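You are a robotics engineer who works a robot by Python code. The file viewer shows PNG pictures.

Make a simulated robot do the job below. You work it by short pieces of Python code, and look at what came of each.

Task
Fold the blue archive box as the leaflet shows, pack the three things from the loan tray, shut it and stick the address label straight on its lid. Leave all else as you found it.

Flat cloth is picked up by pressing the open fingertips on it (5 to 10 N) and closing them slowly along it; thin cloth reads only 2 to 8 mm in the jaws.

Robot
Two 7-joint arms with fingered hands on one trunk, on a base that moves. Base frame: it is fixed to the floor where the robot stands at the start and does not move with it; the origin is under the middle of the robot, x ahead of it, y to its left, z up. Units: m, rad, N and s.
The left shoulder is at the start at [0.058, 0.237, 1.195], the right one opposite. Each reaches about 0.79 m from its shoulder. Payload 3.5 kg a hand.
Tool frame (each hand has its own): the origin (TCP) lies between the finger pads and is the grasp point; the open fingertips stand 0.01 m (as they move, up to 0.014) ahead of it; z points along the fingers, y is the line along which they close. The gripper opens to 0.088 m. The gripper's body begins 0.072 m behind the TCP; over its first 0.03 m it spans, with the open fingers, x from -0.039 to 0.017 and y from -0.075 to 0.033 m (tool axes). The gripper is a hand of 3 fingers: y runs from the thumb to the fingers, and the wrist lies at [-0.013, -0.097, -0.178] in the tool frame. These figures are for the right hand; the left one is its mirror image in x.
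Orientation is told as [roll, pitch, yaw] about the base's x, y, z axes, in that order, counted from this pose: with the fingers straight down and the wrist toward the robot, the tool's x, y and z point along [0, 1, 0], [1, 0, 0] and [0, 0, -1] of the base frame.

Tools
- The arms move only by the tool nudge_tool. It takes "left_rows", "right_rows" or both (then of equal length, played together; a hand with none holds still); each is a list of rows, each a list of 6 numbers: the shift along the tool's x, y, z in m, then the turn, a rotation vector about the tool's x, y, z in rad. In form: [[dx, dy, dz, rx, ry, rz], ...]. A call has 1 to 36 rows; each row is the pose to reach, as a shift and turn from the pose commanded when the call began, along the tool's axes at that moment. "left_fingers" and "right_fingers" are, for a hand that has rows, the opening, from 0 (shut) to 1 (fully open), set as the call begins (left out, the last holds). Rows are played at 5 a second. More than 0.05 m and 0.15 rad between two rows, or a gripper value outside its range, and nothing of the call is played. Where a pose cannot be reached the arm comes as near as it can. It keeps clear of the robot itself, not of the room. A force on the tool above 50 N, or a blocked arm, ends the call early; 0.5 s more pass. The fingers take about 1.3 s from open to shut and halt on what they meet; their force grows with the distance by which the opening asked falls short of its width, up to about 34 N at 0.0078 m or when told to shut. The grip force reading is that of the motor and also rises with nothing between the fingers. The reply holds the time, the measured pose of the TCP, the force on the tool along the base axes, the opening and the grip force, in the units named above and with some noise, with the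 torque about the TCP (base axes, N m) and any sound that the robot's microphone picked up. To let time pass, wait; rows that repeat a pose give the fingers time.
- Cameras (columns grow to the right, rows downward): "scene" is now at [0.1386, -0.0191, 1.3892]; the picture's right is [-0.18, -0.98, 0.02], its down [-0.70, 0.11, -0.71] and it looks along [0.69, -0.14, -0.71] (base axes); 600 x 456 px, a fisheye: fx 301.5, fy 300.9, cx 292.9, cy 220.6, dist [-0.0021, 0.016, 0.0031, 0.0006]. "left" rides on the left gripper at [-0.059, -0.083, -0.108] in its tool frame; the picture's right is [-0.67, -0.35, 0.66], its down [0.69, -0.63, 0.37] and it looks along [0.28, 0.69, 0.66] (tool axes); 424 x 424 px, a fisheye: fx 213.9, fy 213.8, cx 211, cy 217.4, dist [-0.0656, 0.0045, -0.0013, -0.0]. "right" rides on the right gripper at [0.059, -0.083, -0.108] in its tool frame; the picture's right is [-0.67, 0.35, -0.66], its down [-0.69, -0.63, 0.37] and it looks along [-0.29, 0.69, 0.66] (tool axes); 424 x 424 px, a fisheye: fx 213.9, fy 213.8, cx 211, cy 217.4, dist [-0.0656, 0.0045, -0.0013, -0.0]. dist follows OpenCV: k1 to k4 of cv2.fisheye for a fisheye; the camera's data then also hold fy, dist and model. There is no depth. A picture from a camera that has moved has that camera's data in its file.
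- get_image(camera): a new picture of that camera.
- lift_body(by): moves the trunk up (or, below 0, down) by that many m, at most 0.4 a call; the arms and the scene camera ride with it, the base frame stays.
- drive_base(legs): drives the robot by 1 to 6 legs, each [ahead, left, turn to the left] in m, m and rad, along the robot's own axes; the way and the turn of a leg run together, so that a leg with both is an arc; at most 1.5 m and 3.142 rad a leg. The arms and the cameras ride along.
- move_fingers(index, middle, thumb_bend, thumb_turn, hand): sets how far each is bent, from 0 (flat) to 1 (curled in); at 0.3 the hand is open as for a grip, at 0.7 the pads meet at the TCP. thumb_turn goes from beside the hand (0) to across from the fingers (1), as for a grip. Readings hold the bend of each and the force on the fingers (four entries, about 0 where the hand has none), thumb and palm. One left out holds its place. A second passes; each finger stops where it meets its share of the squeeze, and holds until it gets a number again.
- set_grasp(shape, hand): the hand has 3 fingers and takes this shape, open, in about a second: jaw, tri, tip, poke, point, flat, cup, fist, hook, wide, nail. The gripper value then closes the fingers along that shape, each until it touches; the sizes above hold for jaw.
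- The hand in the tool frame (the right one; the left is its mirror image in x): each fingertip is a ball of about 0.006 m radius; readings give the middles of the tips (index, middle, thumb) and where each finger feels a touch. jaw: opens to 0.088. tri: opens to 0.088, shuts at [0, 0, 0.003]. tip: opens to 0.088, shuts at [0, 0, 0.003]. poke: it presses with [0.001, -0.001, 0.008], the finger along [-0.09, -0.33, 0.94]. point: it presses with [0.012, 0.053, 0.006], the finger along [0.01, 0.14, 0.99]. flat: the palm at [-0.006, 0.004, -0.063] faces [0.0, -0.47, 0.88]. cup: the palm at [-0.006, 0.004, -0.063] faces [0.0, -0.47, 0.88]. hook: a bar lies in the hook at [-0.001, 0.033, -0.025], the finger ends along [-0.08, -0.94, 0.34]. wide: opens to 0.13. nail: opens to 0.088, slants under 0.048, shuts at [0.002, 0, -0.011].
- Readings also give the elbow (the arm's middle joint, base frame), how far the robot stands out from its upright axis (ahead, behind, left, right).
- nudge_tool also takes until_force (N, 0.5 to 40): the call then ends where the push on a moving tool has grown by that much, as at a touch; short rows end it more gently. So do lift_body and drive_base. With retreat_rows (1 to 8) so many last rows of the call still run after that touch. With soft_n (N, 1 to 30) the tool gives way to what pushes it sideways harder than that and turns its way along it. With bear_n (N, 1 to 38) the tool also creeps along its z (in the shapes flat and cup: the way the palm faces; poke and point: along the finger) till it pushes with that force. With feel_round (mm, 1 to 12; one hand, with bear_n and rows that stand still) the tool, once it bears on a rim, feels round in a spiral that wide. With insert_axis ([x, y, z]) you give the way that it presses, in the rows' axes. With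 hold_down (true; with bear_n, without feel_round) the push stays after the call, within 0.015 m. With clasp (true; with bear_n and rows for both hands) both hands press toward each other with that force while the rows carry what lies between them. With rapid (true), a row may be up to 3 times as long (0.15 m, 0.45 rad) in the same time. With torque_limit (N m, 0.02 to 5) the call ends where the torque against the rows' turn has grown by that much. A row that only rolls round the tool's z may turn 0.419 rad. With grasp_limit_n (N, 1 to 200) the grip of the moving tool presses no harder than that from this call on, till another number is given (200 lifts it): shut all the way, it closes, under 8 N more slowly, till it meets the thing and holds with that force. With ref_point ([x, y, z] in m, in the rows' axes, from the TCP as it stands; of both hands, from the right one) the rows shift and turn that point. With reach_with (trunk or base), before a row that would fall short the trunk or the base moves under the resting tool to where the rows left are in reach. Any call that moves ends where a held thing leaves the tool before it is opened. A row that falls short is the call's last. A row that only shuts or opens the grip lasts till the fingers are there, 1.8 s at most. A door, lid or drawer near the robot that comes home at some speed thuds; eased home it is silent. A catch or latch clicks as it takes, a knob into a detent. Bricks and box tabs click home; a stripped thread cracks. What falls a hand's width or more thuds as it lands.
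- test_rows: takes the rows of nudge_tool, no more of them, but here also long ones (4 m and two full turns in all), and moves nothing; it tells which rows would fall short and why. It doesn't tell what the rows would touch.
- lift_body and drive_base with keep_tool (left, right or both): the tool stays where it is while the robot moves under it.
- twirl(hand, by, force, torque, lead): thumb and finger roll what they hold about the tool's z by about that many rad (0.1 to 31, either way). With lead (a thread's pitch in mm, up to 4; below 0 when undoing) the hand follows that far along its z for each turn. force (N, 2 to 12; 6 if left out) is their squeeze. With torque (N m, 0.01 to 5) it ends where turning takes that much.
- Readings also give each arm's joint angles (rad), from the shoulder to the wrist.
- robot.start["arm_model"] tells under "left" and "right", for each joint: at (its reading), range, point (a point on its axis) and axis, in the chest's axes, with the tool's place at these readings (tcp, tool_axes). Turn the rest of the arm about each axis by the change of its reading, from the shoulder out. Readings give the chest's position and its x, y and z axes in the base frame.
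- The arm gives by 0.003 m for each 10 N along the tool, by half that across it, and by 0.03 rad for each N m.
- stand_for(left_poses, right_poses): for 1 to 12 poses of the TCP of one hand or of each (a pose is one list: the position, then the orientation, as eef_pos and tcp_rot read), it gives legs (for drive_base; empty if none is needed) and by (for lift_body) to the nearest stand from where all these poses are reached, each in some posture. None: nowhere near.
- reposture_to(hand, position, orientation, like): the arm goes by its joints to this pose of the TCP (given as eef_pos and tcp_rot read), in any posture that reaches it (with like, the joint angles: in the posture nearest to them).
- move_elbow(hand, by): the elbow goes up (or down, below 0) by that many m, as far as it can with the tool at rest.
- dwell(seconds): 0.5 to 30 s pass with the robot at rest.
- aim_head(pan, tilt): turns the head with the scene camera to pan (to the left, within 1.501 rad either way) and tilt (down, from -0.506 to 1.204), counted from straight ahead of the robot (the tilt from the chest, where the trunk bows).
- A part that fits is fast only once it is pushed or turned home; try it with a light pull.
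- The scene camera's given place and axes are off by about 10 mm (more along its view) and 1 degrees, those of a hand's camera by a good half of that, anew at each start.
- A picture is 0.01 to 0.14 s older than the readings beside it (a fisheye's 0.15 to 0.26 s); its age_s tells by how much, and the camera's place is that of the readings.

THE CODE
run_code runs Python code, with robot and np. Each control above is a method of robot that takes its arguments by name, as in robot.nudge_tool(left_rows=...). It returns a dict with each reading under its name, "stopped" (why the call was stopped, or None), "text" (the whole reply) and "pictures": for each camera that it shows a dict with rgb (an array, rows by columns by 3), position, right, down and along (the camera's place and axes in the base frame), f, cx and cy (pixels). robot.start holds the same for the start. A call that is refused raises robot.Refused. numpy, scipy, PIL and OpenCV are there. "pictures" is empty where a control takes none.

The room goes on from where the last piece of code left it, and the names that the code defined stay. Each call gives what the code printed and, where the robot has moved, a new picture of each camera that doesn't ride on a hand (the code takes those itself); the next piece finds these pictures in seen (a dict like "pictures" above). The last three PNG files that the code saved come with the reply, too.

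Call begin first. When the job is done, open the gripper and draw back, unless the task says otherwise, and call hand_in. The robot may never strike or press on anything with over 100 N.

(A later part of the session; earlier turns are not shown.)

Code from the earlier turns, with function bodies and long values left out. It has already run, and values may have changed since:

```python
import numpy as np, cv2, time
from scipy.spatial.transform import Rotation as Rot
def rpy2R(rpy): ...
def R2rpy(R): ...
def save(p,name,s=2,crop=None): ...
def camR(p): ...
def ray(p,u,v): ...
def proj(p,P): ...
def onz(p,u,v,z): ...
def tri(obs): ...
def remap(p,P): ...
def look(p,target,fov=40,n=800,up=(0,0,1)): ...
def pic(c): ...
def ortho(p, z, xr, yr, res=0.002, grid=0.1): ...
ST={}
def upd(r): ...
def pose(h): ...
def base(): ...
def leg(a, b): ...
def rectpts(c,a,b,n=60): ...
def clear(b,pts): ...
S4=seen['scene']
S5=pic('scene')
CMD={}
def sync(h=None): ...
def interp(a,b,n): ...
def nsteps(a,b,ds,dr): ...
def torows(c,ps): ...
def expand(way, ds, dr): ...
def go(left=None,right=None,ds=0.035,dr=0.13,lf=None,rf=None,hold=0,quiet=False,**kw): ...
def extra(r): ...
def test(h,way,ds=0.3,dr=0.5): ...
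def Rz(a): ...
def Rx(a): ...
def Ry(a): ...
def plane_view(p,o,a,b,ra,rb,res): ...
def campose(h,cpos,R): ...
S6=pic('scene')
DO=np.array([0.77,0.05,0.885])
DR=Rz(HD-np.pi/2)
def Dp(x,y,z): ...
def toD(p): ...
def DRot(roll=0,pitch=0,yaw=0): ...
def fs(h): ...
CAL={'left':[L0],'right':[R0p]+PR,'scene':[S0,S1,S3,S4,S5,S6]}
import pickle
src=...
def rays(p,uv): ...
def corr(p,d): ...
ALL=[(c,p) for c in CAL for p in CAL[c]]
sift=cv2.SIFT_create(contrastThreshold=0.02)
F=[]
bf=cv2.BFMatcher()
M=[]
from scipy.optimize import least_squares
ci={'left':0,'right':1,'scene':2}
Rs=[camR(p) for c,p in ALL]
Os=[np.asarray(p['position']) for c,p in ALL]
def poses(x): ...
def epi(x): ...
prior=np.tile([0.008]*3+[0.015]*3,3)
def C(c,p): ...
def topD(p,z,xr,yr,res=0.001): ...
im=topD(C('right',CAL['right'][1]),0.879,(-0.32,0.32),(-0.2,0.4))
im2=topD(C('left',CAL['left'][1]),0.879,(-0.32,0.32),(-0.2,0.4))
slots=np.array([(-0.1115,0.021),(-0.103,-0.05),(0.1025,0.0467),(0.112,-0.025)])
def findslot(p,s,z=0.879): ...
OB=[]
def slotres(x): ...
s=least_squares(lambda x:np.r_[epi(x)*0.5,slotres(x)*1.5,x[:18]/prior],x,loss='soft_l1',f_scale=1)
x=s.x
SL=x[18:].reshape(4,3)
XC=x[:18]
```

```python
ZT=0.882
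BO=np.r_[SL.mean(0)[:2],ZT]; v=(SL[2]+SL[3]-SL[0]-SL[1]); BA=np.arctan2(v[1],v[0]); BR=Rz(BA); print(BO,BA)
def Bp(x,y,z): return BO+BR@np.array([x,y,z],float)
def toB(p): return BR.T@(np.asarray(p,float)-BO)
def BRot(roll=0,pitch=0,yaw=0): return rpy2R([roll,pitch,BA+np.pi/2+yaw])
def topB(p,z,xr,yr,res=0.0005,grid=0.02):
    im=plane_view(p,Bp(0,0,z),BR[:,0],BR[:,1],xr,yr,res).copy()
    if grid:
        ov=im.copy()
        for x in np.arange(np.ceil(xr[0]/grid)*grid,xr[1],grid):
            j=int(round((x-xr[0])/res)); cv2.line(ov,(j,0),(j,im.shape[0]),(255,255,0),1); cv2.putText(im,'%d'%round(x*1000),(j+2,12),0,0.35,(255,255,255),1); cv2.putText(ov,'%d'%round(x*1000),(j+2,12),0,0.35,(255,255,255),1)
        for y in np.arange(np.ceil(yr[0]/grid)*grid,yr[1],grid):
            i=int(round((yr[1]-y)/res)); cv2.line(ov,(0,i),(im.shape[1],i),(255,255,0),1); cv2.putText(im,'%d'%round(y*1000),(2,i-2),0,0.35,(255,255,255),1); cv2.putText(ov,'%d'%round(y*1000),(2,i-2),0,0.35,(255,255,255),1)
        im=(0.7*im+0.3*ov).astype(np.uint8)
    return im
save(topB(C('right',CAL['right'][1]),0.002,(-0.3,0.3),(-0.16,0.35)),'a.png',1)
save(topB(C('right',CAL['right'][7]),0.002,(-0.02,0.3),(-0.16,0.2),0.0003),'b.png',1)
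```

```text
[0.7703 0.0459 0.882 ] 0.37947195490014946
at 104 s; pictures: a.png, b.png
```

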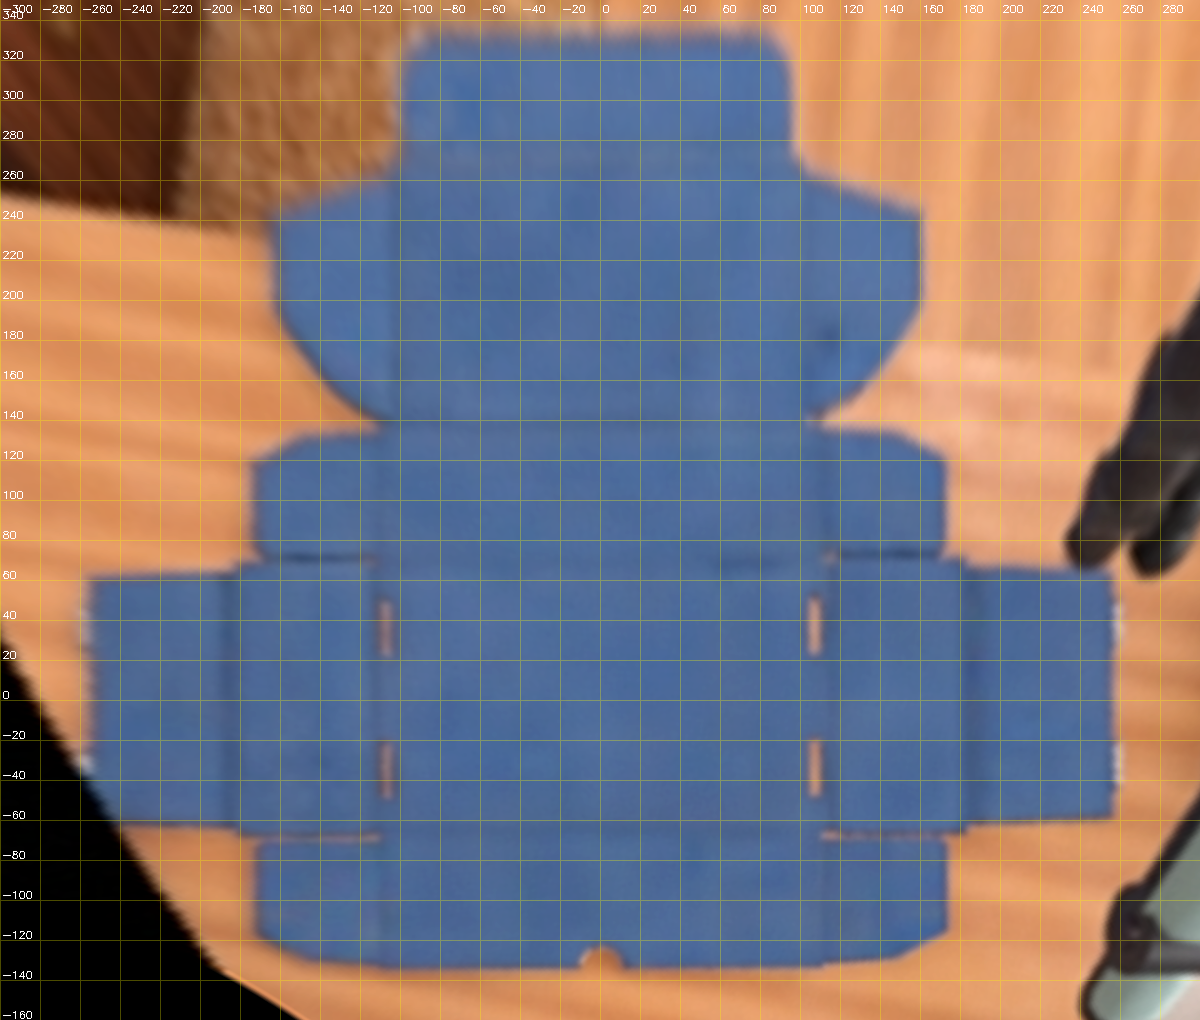

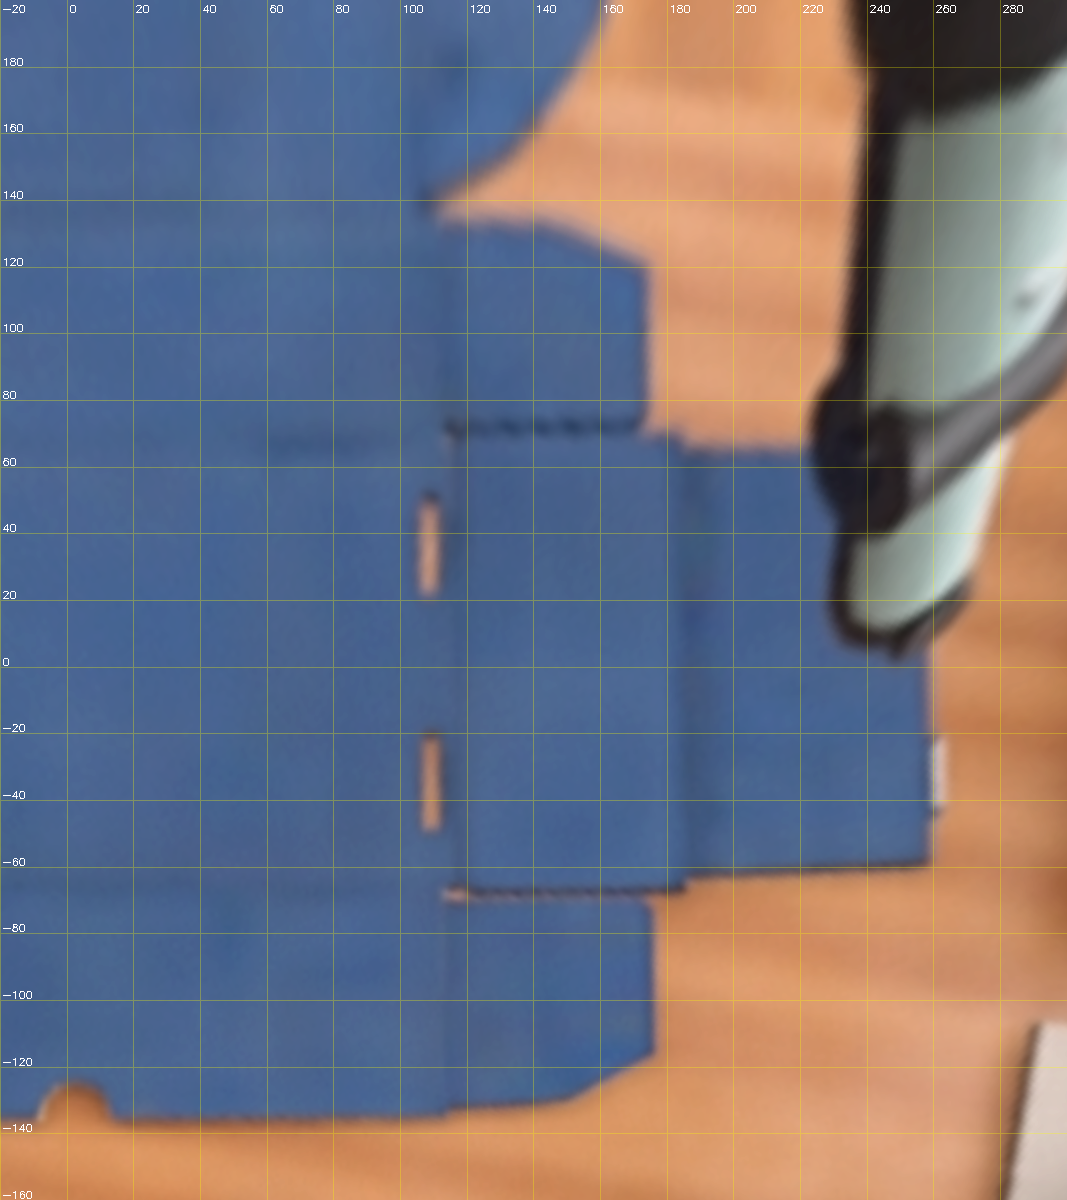

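```python
src=r'''
AM=robot.start['arm_model']
def fk(h,q,chest=None):
    m=AM[h]; R=np.eye(3); t=np.zeros(3); pts=[]; axs=[]
    for i in range(7):
        a=np.array(m['axis'][i]); a=a/np.linalg.norm(a); p=np.array(m['point'][i]); pts.append(R@p+t); axs.append(R@a)
        Ri=Rot.from_rotvec(a*(q[i]-m['at'][i])).as_matrix(); t=t+R@(p-Ri@p); R=R@Ri
    T=np.array(m['tool_axes']).T; u,s,vt=np.linalg.svd(T); T=u@vt
    if chest is None: chest=(np.array(ST['chest position']),np.array(ST['chest axes']).T)
    c,A=chest
    return c+A@(R@np.array(m['tcp'])+t),A@R@T,np.array(pts)@A.T+c,np.array(axs)@A.T
def ik(h,P,R,q0,chest=None,it=80):
    q=np.array(q0,float); rg=np.array(AM[h]['range']); lo=rg[:,0]+0.04; hi=rg[:,1]-0.04
    for k in range(it):
        p,Rc,pts,ax=fk(h,q,chest); e=np.r_[P-p,0.3*Rot.from_matrix(R@Rc.T).as_rotvec()]
        if np.linalg.norm(e)<2e-4: break
        J=np.vstack([np.cross(ax,p-pts).T,0.3*ax.T])
        for rep in range(2):
            dq=J.T@np.linalg.solve(J@J.T+4e-4*np.eye(6),e)
            bl=((q<=lo)&(dq<0))|((q>=hi)&(dq>0))
            if not bl.any(): break
            J=J.copy(); J[:,bl]=0
        dq*=min(1,0.3/(np.abs(dq).max()+1e-9)); q=np.clip(q+dq,lo,hi)
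    return q,np.linalg.norm(e)
def Rax(z=None,y=None,x=None):
    # tool rotation from axes given in the box frame
    n=lambda v:np.array(v,float)/np.linalg.norm(v)
    z=n(z)
    if y is not None: y=n(np.array(y,float)-z*np.dot(z,y)); x=np.cross(y,z)
    else: x=n(np.array(x,float)-z*np.dot(z,x)); y=np.cross(z,x)
    return BR@np.array([x,y,z]).T
'''
open('h6.py','w').write(src); exec(src)
upd(robot.dwell(seconds=0.5))
for h in ('left','right'):
    p,R,pts,ax=fk(h,ST[h+'_joint angles']); print(p-pose(h)[0],Rot.from_matrix(R.T@pose(h)[1]).as_rotvec(),pts[3]-ST[h+'_elbow'],np.linalg.norm(np.diff(pts,axis=0),axis=1),[R.T@(x-p) for x in pts[4:]])
Rv=Rax(z=(0.1,1,-0.25),x=(0,0,-1)); T=campose('right',Bp(0.08,-0.25,0.03),Rv); print(toB(T[0]))
print(test('right',[(Bp(0.1,-0.2,0.25),BRot(0,-0.6,0)),(T[0]+[0,0,0.1],T[1]),T]))
Rv2=BRot(0,-1.15,-0.2); T2=campose('right',Bp(0.05,-0.29,0.02),Rv2); print(toB(T2[0]))
print(test('right',[(Bp(0.1,-0.2,0.25),BRot(0,-0.6,0)),(T2[0]+[0,0,0.1],T2[1]),T2]))
```

```text
[-0.001  -0.0024  0.0022] [0.0051 0.0034 0.0007] [-0.0015 -0.0026 -0.0023] [0.0674 0.0904 0.2127 0.096  0.1943 0.055 ] [array([ 0.1486, -0.2348, -0.1951]), array([ 0.0127, -0.097 , -0.1778]), array([ 0.0127, -0.0638, -0.1339])]
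[-0.0011 -0.0043  0.004 ] [0.0019 0.003  0.0011] [-0.0044 -0.001   0.0025] [0.0674 0.0904 0.2127 0.096  0.1944 0.055 ] [array([-0.2028, -0.1375, -0.1779]), array([-0.0127, -0.0969, -0.1778]), array([-0.0128, -0.0639, -0.1339])]
[ 0.0093 -0.1233  0.0612]
right hand would fall short: row 1 (row 1: joint 4, 6 at its end (1 is at the shoulder); short by 0.034 m and 0.192 rad; another posture of the arm reaches the last pose; with reach_with the robot looks for a place from which the rows are in reach)
right fingertips at the last pose, as now bent (base frame): [[0.778, -0.079, 0.936], [0.775, -0.074, 0.949], [0.873, -0.051, 0.941]]
[ 0.1341 -0.1719  0.0516]
right hand would fall short: row 1 (row 1: joint 4, 6 at its end (1 is at the shoulder); short by 0.034 m and 0.192 rad; another posture of the arm reaches the last pose; with reach_with the robot looks for a place from which the rows are in reach)
right fingertips at the last pose, as now bent (base frame): [[0.95, -0.044, 0.976], [0.963, -0.039, 0.976], [0.963, -0.084, 0.886]]
at 105 s; pictures: scene
```

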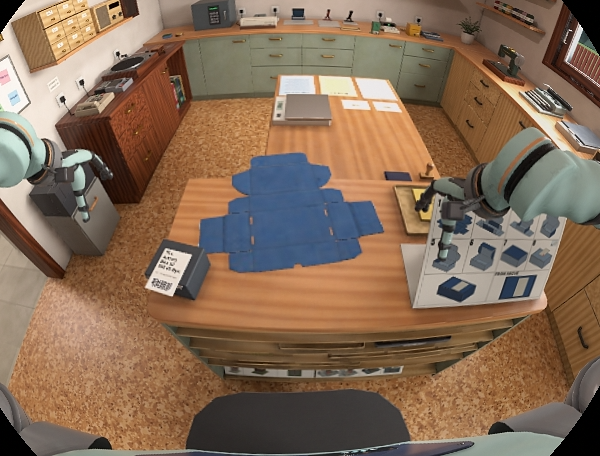

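```python
w=[(Bp(0.12,-0.16,0.16),BRot(0,0,0)),(Bp(0.13,-0.16,0.12),BRot(0,-0.6,-0.1)),(T2[0]+[0,0,0.04],T2[1]),T2]
print(test('right',w,0.05,0.2))
w1=[(Bp(0.1,-0.14,0.16),BRot(0,0,0)),(T[0]+[0,0,0.08],T[1]),T]
print(test('right',w1,0.05,0.2))
def simpath(h,way,show=True):
    D=expand({h:way},0.03,0.12)[h]; q=np.array(ST[h+'_joint angles']); worst=0
    for P,R in D: q,e=ik(h,P,R,q); worst=max(worst,e)
    pts=fk(h,q)[2]
    if show: print('worst',round(worst,4),'q',q.round(2),'elbow',toB(pts[3]),'wrist',toB(pts[5]))
    return q
simpath('right',w); simpath('right',w1)
```

```text
every row is in reach
right fingertips at the last pose, as now bent (base frame): [[0.95, -0.044, 0.976], [0.963, -0.039, 0.976], [0.963, -0.084, 0.886]]
every row is in reach
right fingertips at the last pose, as now bent (base frame): [[0.778, -0.079, 0.936], [0.775, -0.074, 0.949], [0.873, -0.051, 0.941]]
worst 0.0001 q [ 0.37  0.51 -1.25  1.4  -0.93 -1.6   2.64] elbow [ 0.2945 -0.5211  0.1942] wrist [ 0.1065 -0.3723  0.0358]
worst 0.0001 q [ 0.97  0.56 -1.79  1.51 -0.72 -0.94  1.14] elbow [ 0.2909 -0.3832  0.3038] wrist [ 0.0888 -0.3016  0.1165]
at 105 s; pictures: scene
```

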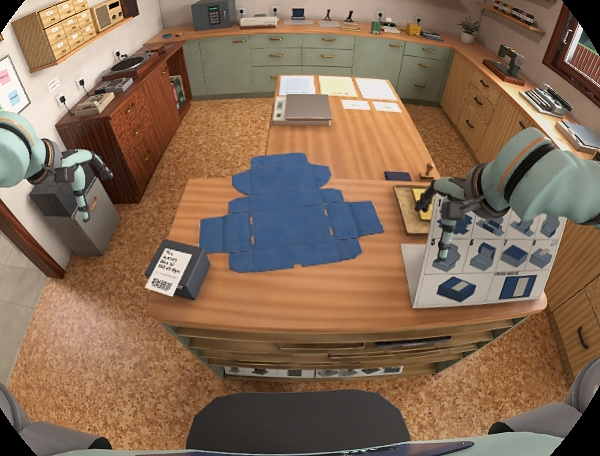

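```python
r=go(right=w1[:2]); r=go(right=T,until_force=3,ds=0.01); time.sleep(0.5)
V1=C('right',pic('right')); print(toB(V1['position']))
save(V1,'a.png',2); save(look(V1,Bp(0.03,0,0),80,1400)[500:900],'b.png',1)
```

```text
[ 0.0866 -0.2544  0.0296]
at 113 s; pictures: scene, a.png, b.png
```

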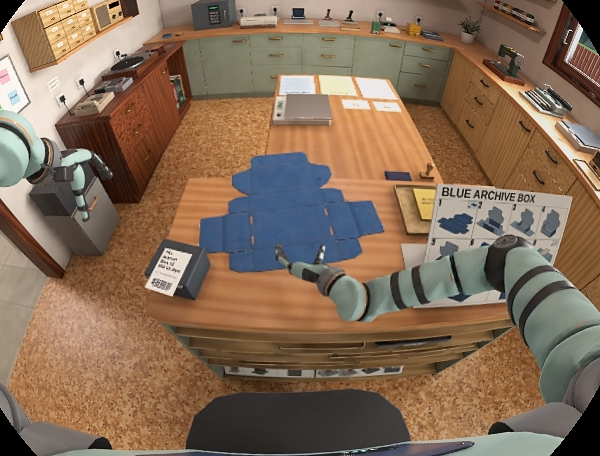

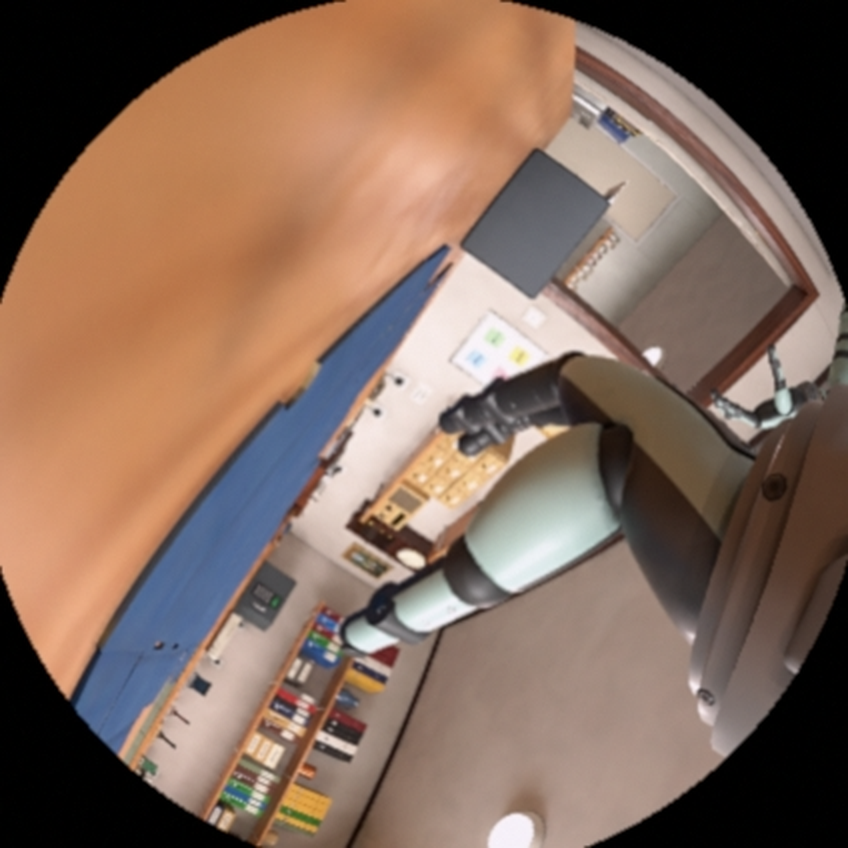

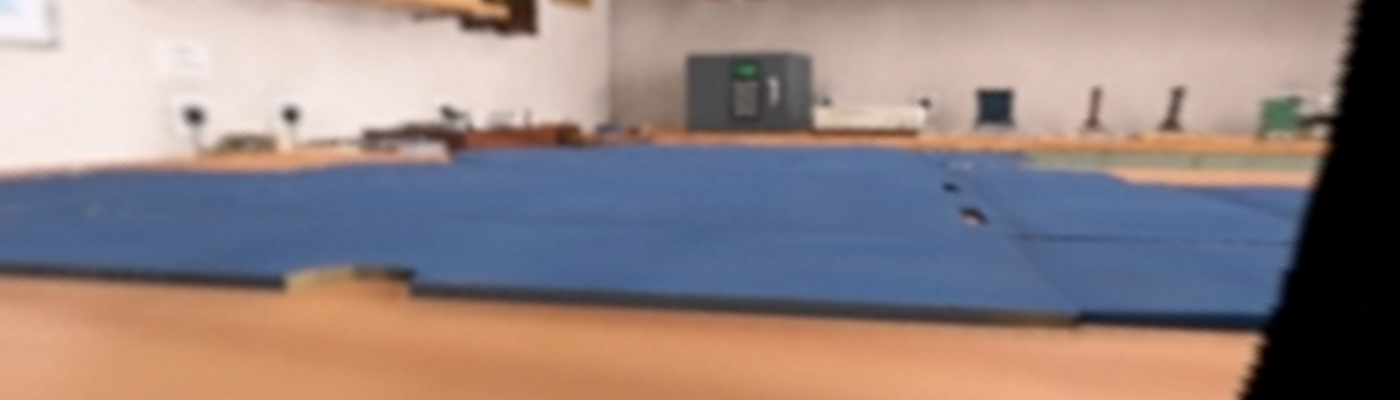

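```python
src=r'''
def gview(p,o,a,b,ra,rb,res=0.0003,grid=0.01,alpha=0.3):
    # plane view in box frame coordinates with mm grid
    im=plane_view(p,Bp(*o),BR@np.array(a,float),BR@np.array(b,float),ra,rb,res).copy()
    if grid:
        ov=im.copy(); tx=[]
        for x in np.arange(np.ceil(ra[0]/grid)*grid,ra[1],grid):
            j=int(round((x-ra[0])/res)); cv2.line(ov,(j,0),(j,im.shape[0]),(255,255,0),1); tx.append(('%d'%round(x*1000),(j+2,12)))
        for y in np.arange(np.ceil(rb[0]/grid)*grid,rb[1],grid):
            i=int(round((rb[1]-y)/res)); cv2.line(ov,(0,i),(im.shape[1],i),(255,255,0),1); tx.append(('%d'%round(y*1000),(2,i-2)))
        im=((1-alpha)*im+alpha*ov).astype(np.uint8)
        for t,o_ in tx: cv2.putText(im,t,o_,0,0.35,(255,255,255),1)
    return im
def cp(c,wait=0.35):
    if wait: time.sleep(wait)
    return C(c,pic(c))
'''
open('h7.py','w').write(src); exec(src)
a=gview(V1,(0,-0.134,0),(1,0,0),(0,0,1),(-0.19,0.15),(-0.012,0.022),0.00025)
Rv=Rax(z=(0.55,1,-0.25),x=(0,0,-1)); T=campose('right',Bp(0.16,-0.2,0.03),Rv); print(toB(T[0]),toB(T[0]+Rv@[0,-0.05,0]), [toB(Dp(*p)) for p in [(0.29,-0.25,0),(0.29,-0.07,0)]])
r=go(right=T,until_force=3,ds=0.01); V2=cp('right')
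b=gview(V2,(0,-0.064,0),(1,0,0),(0,0,1),(0.0,0.34),(-0.022,0.032),0.00025)
save(np.vstack([a,b[:,:a.shape[1]]]),'a.png',1); save(look(V2,Bp(0.18,0,0),70,1400)[500:950],'b.png',1)
```

```text
[ 0.1442 -0.0565  0.0645] [ 0.188  -0.0806  0.0645] [array([ 0.2609, -0.2776,  0.003 ]), array([ 0.2814, -0.0988,  0.003 ])]
at 120 s; pictures: scene, a.png, b.png
```

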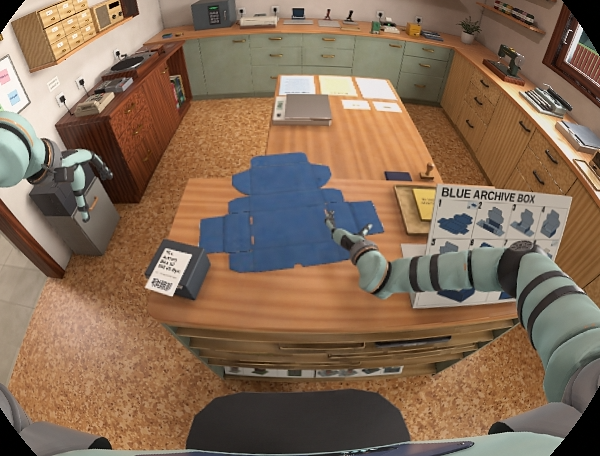

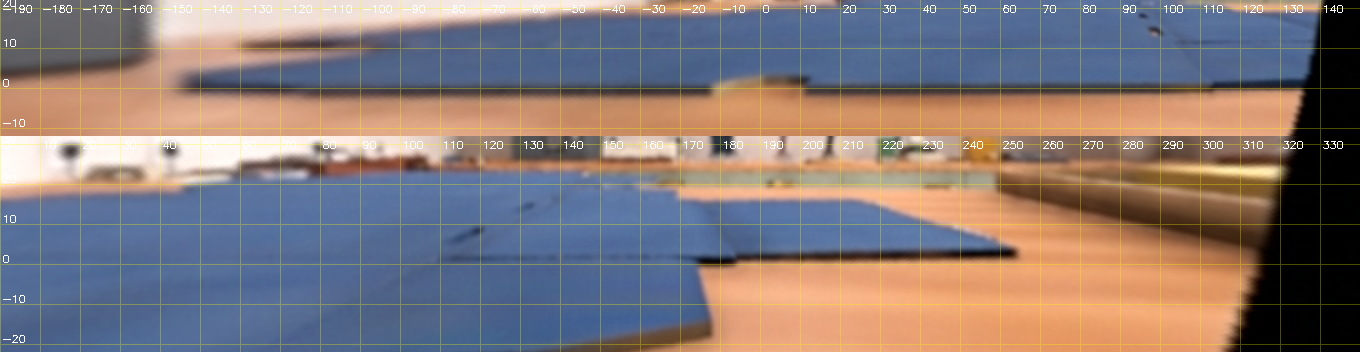

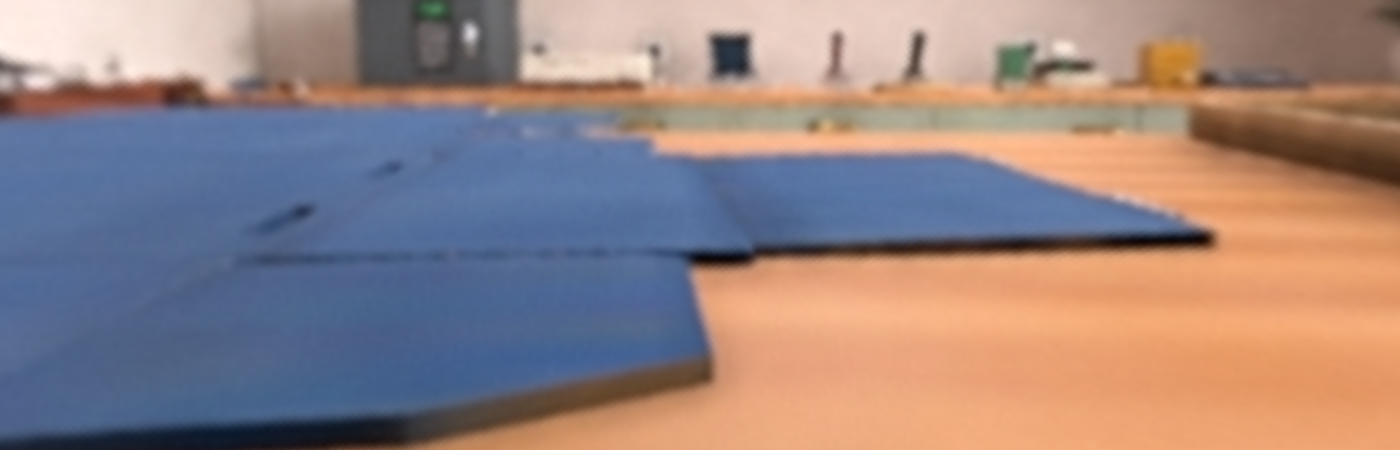

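```python
r=go(right=[(CMD['right'][0]+[0,0,0.08],None),(Bp(0.02,-0.1,0.17),BRot(0,0,0.3))])
r=upd(robot.set_grasp(shape='nail',hand='right')); print(fs('right'))
r=go(right=(None,None),rf=0.4,hold=3); print(fs('right'))
r=go(left=(Bp(-0.16,-0.08,0.12),BRot(0,-0.2,-0.6)))
V=cp('left'); print(toB(V['position']))
save(V,'a.png',2); save(look(V,pose('right')[0]+[0,0,0.03],60,800),'b.png',1)
```

```text
([0.31, 0.9, 0.33, 0.97], [[-0.0003, 0.0484, 0.0015], [-0.0077, -0.003, -0.0351], [-0.0004, -0.0497, 0.0016]], [0.0, 0.1, 0.0, 0.1, 0.1, 0.1], 0.1, 0.0833)
([0.63, 0.93, 0.42, 1.0], [[0.0001, 0.0231, -0.0109], [-0.0082, -0.003, -0.0391], [0.0007, -0.0249, -0.0113]], [0.0, 0.0, 0.1, 0.0, 0.0, 0.1], 0.1, 0.0363)
[-0.1702 -0.1943  0.2138]
at 130 s; pictures: scene, a.png, b.png
```

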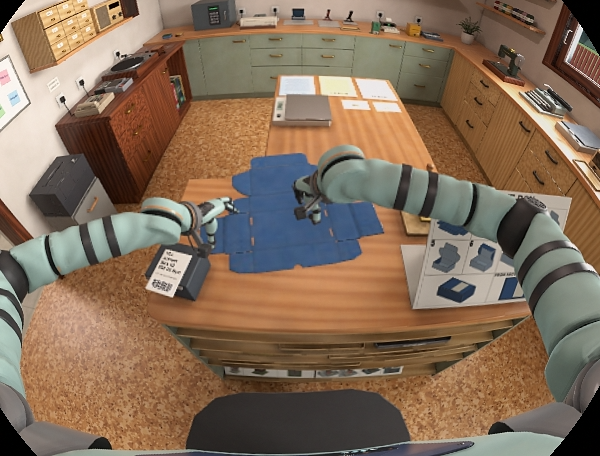

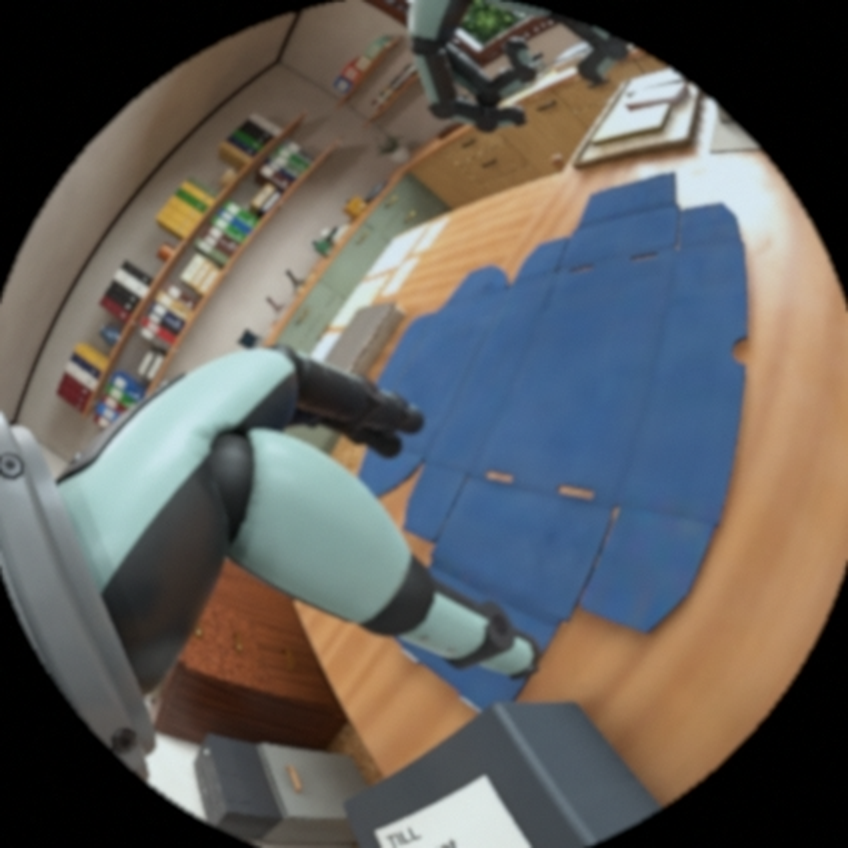

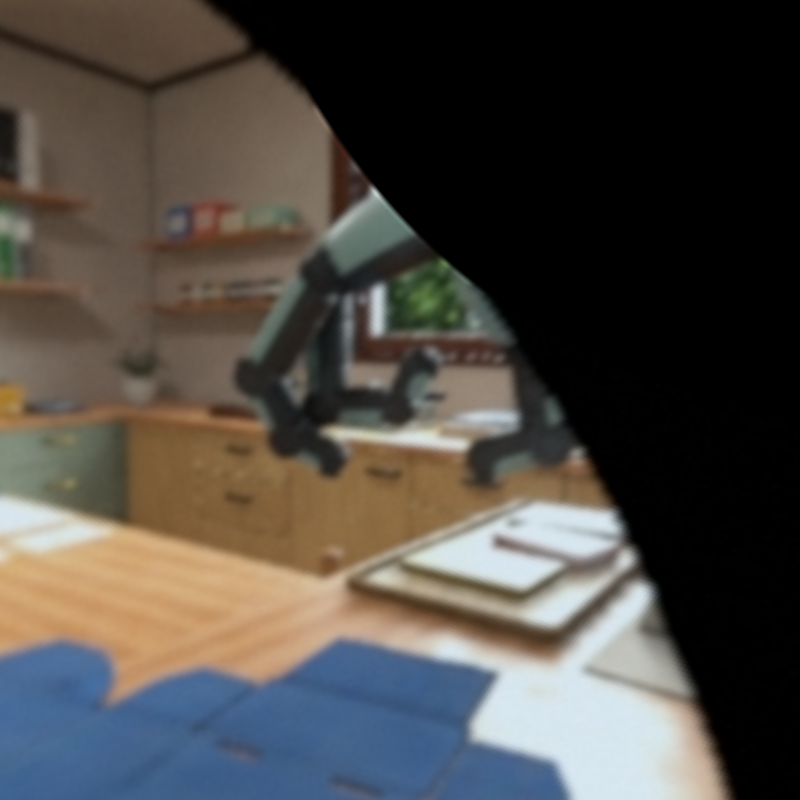

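```python
r=upd(robot.set_grasp(shape='fist',hand='right'))
r=go(left=(Bp(-0.12,-0.08,0.2),BRot(0,0,0.0)),right=(Bp(0.14,-0.1,0.17),BRot(0,0,0.3)))
r=upd(robot.set_grasp(shape='nail',hand='left'))
r=go(left=(None,None),lf=0.4,hold=3); print(fs('left'))
Rr_=BRot(0,-0.5,0.85)
T=campose('right',Bp(0.06,-0.11,0.215),Rr_); print(toB(T[0]))
simpath('right',[T])
r=go(right=T)
r=go(left=(Bp(-0.075,-0.1,0.2),BRot(0,0,0.0)),until_force=3,ds=0.01)
V=cp('right'); print(toB(V['position']))
def toolview(p,h,x=0,yr=(-0.13,0.08),zr=(-0.2,0.03),res=0.00025):
    P,R=pose(h); return gview(p,toB(P+R[:,0]*x),BR.T@R[:,1],-BR.T@R[:,2],yr,(-zr[1],-zr[0]),res)
save(V,'a.png',2); save(toolview(V,'left'),'b.png',1)
```

```text
([0.63, 0.93, 0.42, 1.0], [[-0.0007, 0.024, -0.0111], [0.0084, -0.0032, -0.0396], [-0.0005, -0.0244, -0.0126]], [0.0, 0.1, 0.0, 0.0, 0.1, 0.0], 0.0, 0.0362)
[0.0053 0.0166 0.16  ]
worst 0.0002 q [ 1.01  0.37 -0.86  0.86  1.99 -0.59 -0.82] elbow [ 0.2389 -0.3524  0.3175] wrist [ 0.1417 -0.0863  0.2695]
[ 0.0653 -0.1144  0.2116]
at 142 s; pictures: scene, a.png, b.png
```

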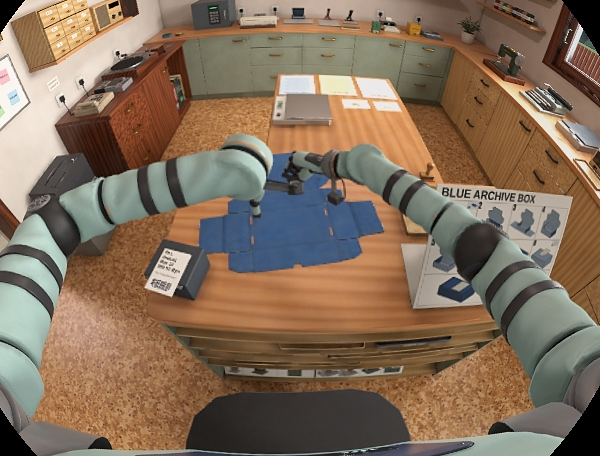

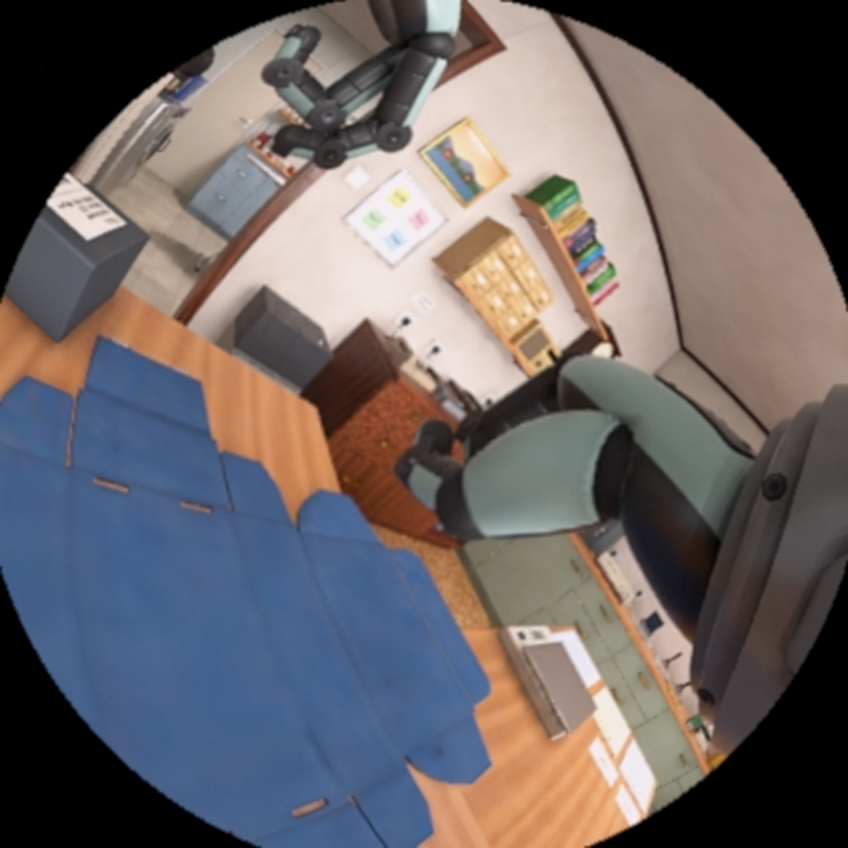

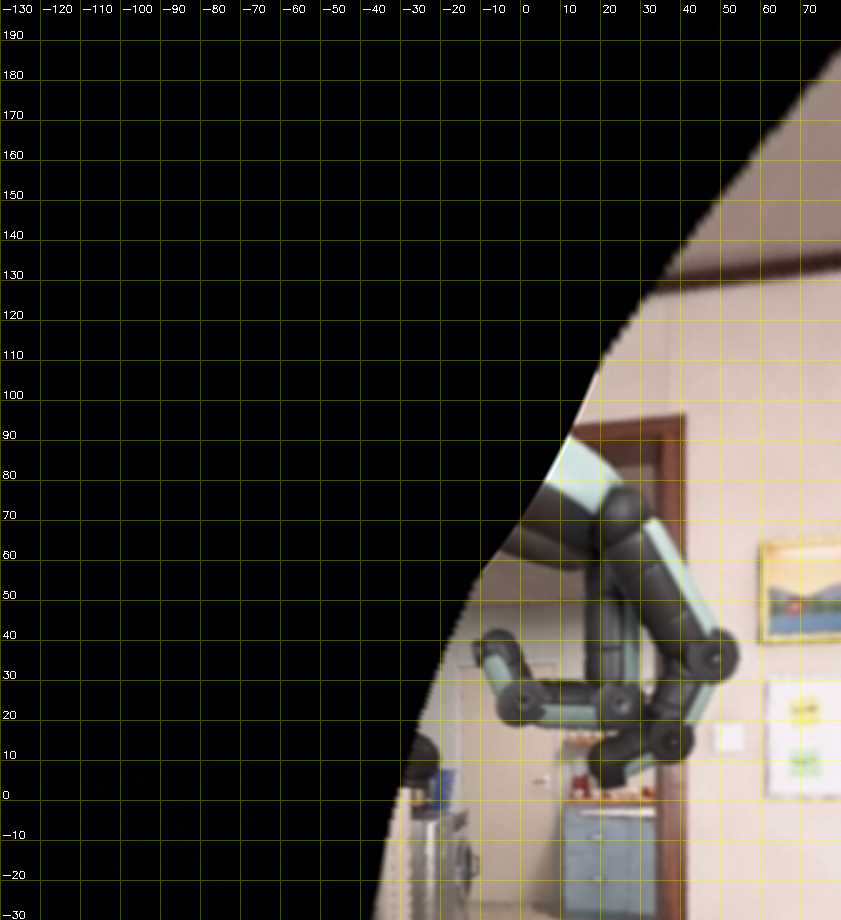

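```python
r=go(left=(Bp(-0.085,-0.09,0.12),BRot(0,0,0.0)),until_force=3,ds=0.02)
Rr_=BRot(0,-0.6,1.25)
T=campose('right',Bp(0.07,-0.1,0.17),Rr_); print(toB(T[0]))
print(test('right',[T]))
T=campose('right',Bp(0.09,-0.1,0.19),Rr_)
r=go(right=T,until_force=3,ds=0.02)
V=cp('right'); print(toB(V['position']))
save(V,'a.png',2); save(toolview(V,'left'),'b.png',1)
```

```text
[-0.0343 -0.0032  0.1277]
right hand would fall short: row 1 (row 1: the arm is stretched; short by 0.018 m and 0.122 rad; the last pose is in reach with the trunk moved by -0.15 m; with reach_with the robot looks for a place from which the rows are in reach)
right fingertips at the last pose, as now bent (base frame): [[0.771, 0.026, 1.046], [0.771, 0.039, 1.044], [0.737, 0.012, 1.029]]
[ 0.093  -0.108   0.1907]
at 147 s; pictures: scene, a.png, b.png
```

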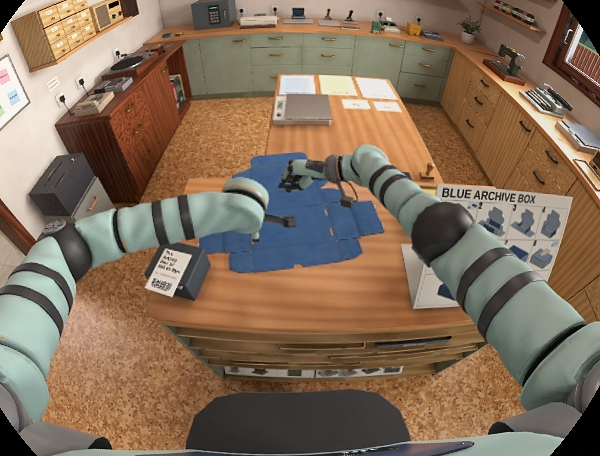

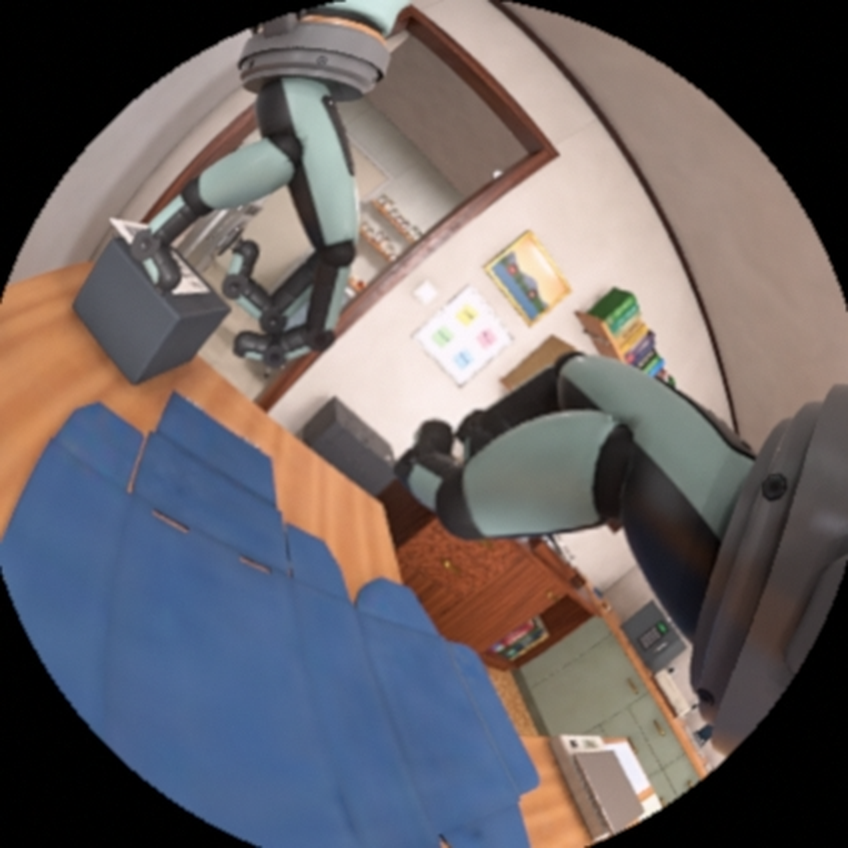

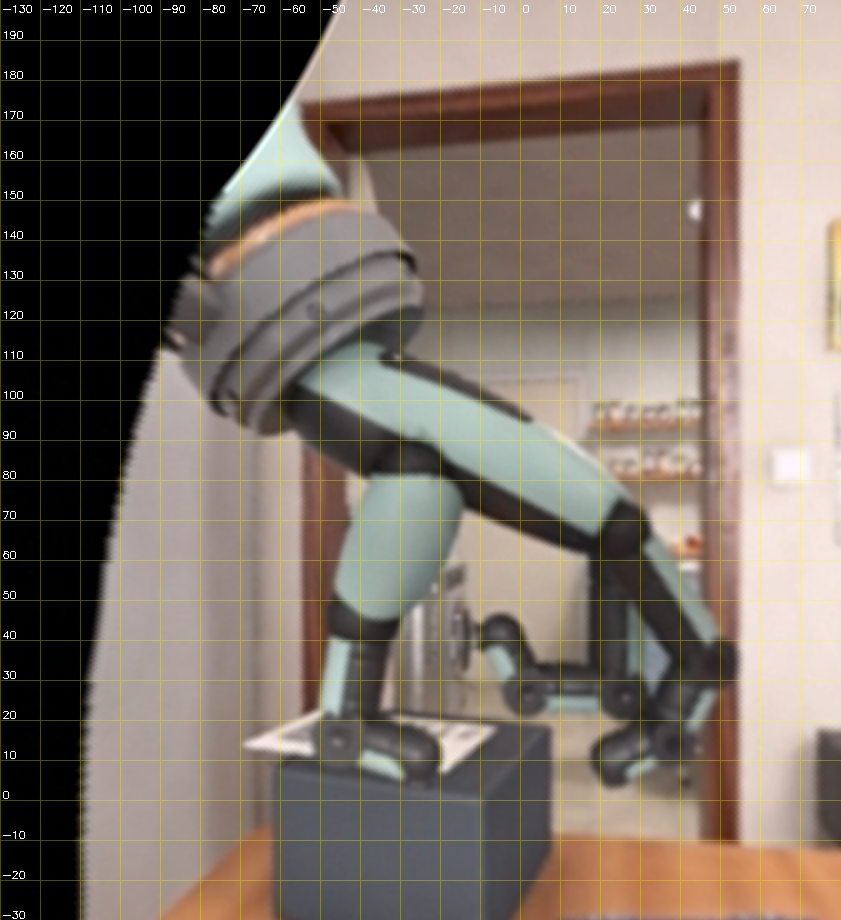

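```python
ims=[]; SH={}
for sh,op in [('point',None),('poke',None),('jaw',None),('jaw',0.1),('hook',None),('flat',None),('tip',0.15),('nail',0.05)]:
    r=upd(robot.set_grasp(shape=sh,hand='left'))
    if op is not None: r=go(left=(None,None),lf=op,hold=4)
    V=cp('right',0.6); print(sh,op,fs('left')[:2])
    im=toolview(V,'left',yr=(-0.09,0.10),zr=(-0.14,0.03),res=0.0005); cv2.putText(im,sh+' '+str(op),(200,40),0,0.7,(255,0,0),2); ims.append(im)
save(np.vstack([np.hstack(ims[:4]),np.hstack(ims[4:])]),'b.png',1)
```

```text
point None ([0.27, 0.96, 0.99, 0.56], [[-0.0117, 0.0541, 0.0001], [0.0082, -0.0069, -0.0426], [-0.0166, 0.0281, -0.0223]])
poke None ([0.66, 0.91, 1.0, 0.92], [[-0.0011, 0.005, 0.0043], [0.008, -0.0029, -0.0372], [-0.0094, 0.0018, -0.0327]])
jaw None ([0.31, 0.35, 0.34, 0.99], [[-0.004, 0.0478, 0.0024], [0.0087, 0.0443, 0.0023], [0.0001, -0.0468, 0.0021]])
jaw 0.1 ([0.66, 0.67, 0.66, 1.0], [[-0.0053, 0.0097, 0.0034], [0.0088, 0.0098, 0.0032], [-0.0004, -0.0105, 0.0029]])
hook None ([0.57, 0.49, 0.75, 0.13], [[-0.0069, 0.029, -0.0134], [0.0089, 0.0343, -0.0059], [-0.0427, 0.0408, -0.0362]])
flat None ([0.04, 0.02, 0.33, 0.04], [[-0.0102, 0.0772, -0.0171], [0.009, 0.0874, -0.0138], [-0.0362, 0.0471, -0.0399]])
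tip 0.15 ([0.63, 0.93, 0.64, 1.0], [[-0.0011, 0.0113, 0.004], [0.0076, -0.003, -0.0385], [-0.0003, -0.0134, 0.0012]])
nail 0.05 ([0.74, 0.93, 0.5, 1.0], [[-0.0026, 0.0078, -0.0109], [0.0063, -0.004, -0.0391], [-0.0018, -0.0088, -0.0124]])
at 166 s; pictures: scene, b.png
```

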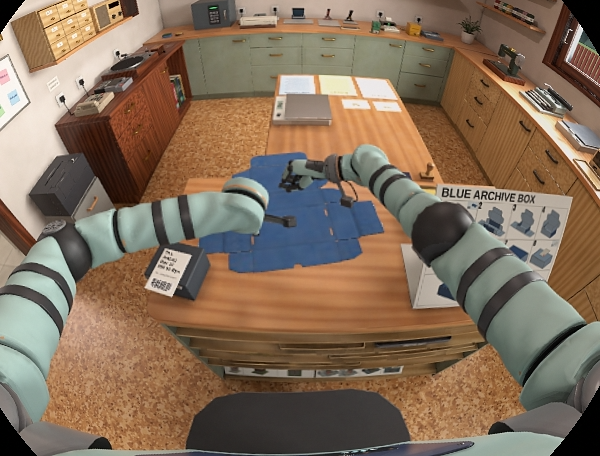

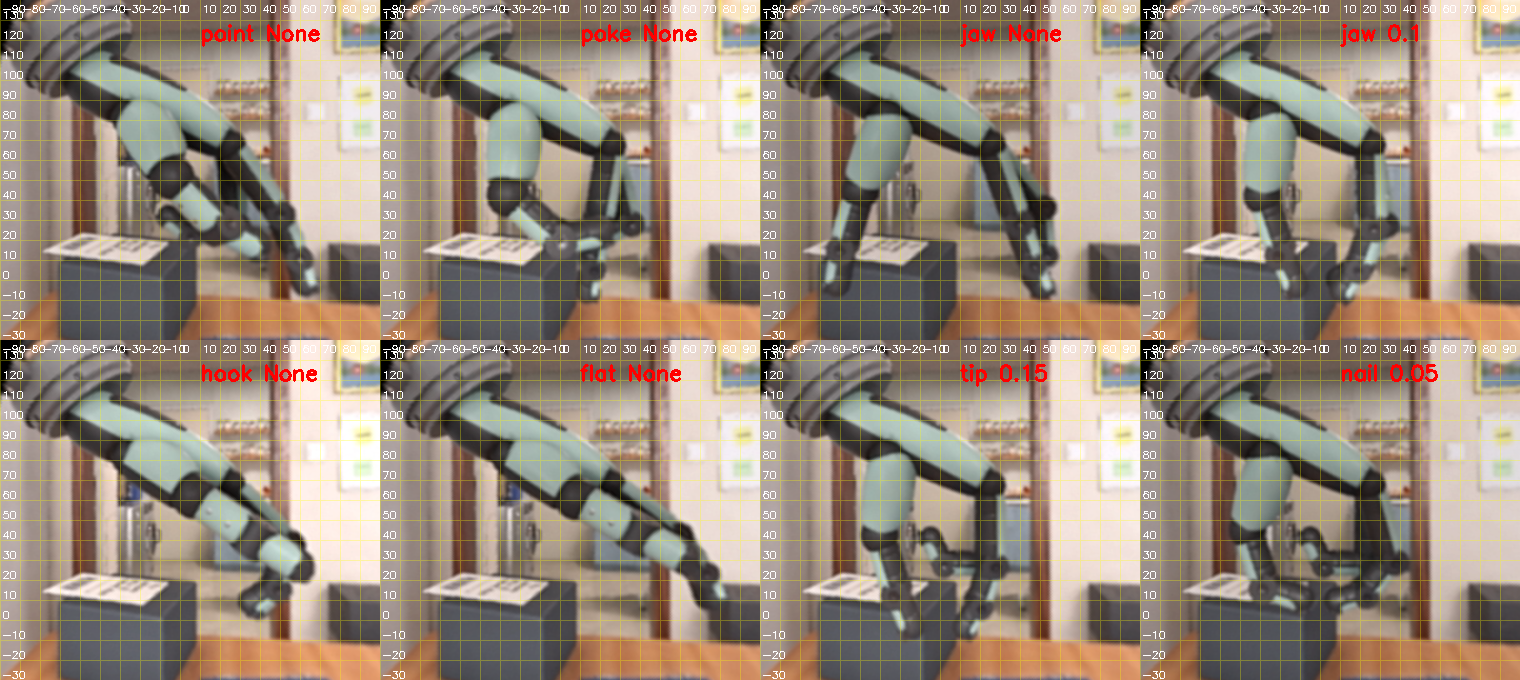

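```python
r=go(left=(Bp(-0.14,-0.12,0.26),BRot()),right=(Bp(0.12,-0.15,0.26),BRot()))
s6=C('scene',S6); s5=C('scene',S5); s4=C('scene',S4)
LF=[onz(s6,830/2,647/2,0.881),onz(s6,1090/2,620/2,0.881),tri([(s6,1146/2,414/2),(s5,1010/2,359/2),(s4,142,40)])[0],tri([(s6,875/2,398/2),(s5,743/2,359/2),(s4,123,72)])[0]]
print([toB(p) for p in LF], toB(onz(s6,804/2,518/2,0.882)))
sc=C('scene',CAL['scene'][-1])
print([toB(onz(sc,u,v,0.88)) for u,v in [(196,300),(210,268)]],[toB(onz(sc,u,v,0.955)) for u,v in [(160,240),(205,247),(193,283),(146,271)]])
print('edge',[toB(onz(sc,u,v,0.88)) for u,v in [(165,325),(300,330),(500,318),(188,179),(400,182)]])
r=upd(robot.lift_body(by=-0.15)); sync(); print(r['stopped'],toB(r['chest position']),r['chest axes'],toB(r['right_elbow']),toB(r['left_elbow']),toB(pose('left')[0]),toB(pose('right')[0]))
```

```text
[array([ 0.2591, -0.2994, -0.001 ]), array([ 0.6836, -0.3773, -0.001 ]), array([ 0.6949, -0.2259,  0.2654]), array([ 0.276 , -0.1561,  0.2721])] [ 0.2921 -0.1103  0.    ]
[array([-0.2567, -0.1978, -0.002 ]), array([-0.2222, -0.109 , -0.002 ])] [array([-0.3394, -0.0603,  0.073 ]), array([-0.2176, -0.0966,  0.073 ]), array([-0.2427, -0.193 ,  0.073 ]), array([-0.3646, -0.1503,  0.073 ])]
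edge [array([-0.3339, -0.2594, -0.002 ]), array([-0.0187, -0.3007, -0.002 ]), array([ 0.4957, -0.3873, -0.002 ]), array([-0.3149,  0.2531, -0.002 ]), array([ 0.3872,  0.1357, -0.002 ])]
None [-0.0704 -0.6063  0.2923] [[-0.2608, 0.9587, -0.1132], [-0.9649, -0.2625, 0.0001], [-0.0297, 0.1092, 0.9936]] [ 0.3844 -0.3612  0.2963] [-0.4416 -0.2594  0.3015] [-0.1439 -0.122   0.1158] [ 0.1112 -0.1569  0.1159]
at 171 s; pictures: scene
```

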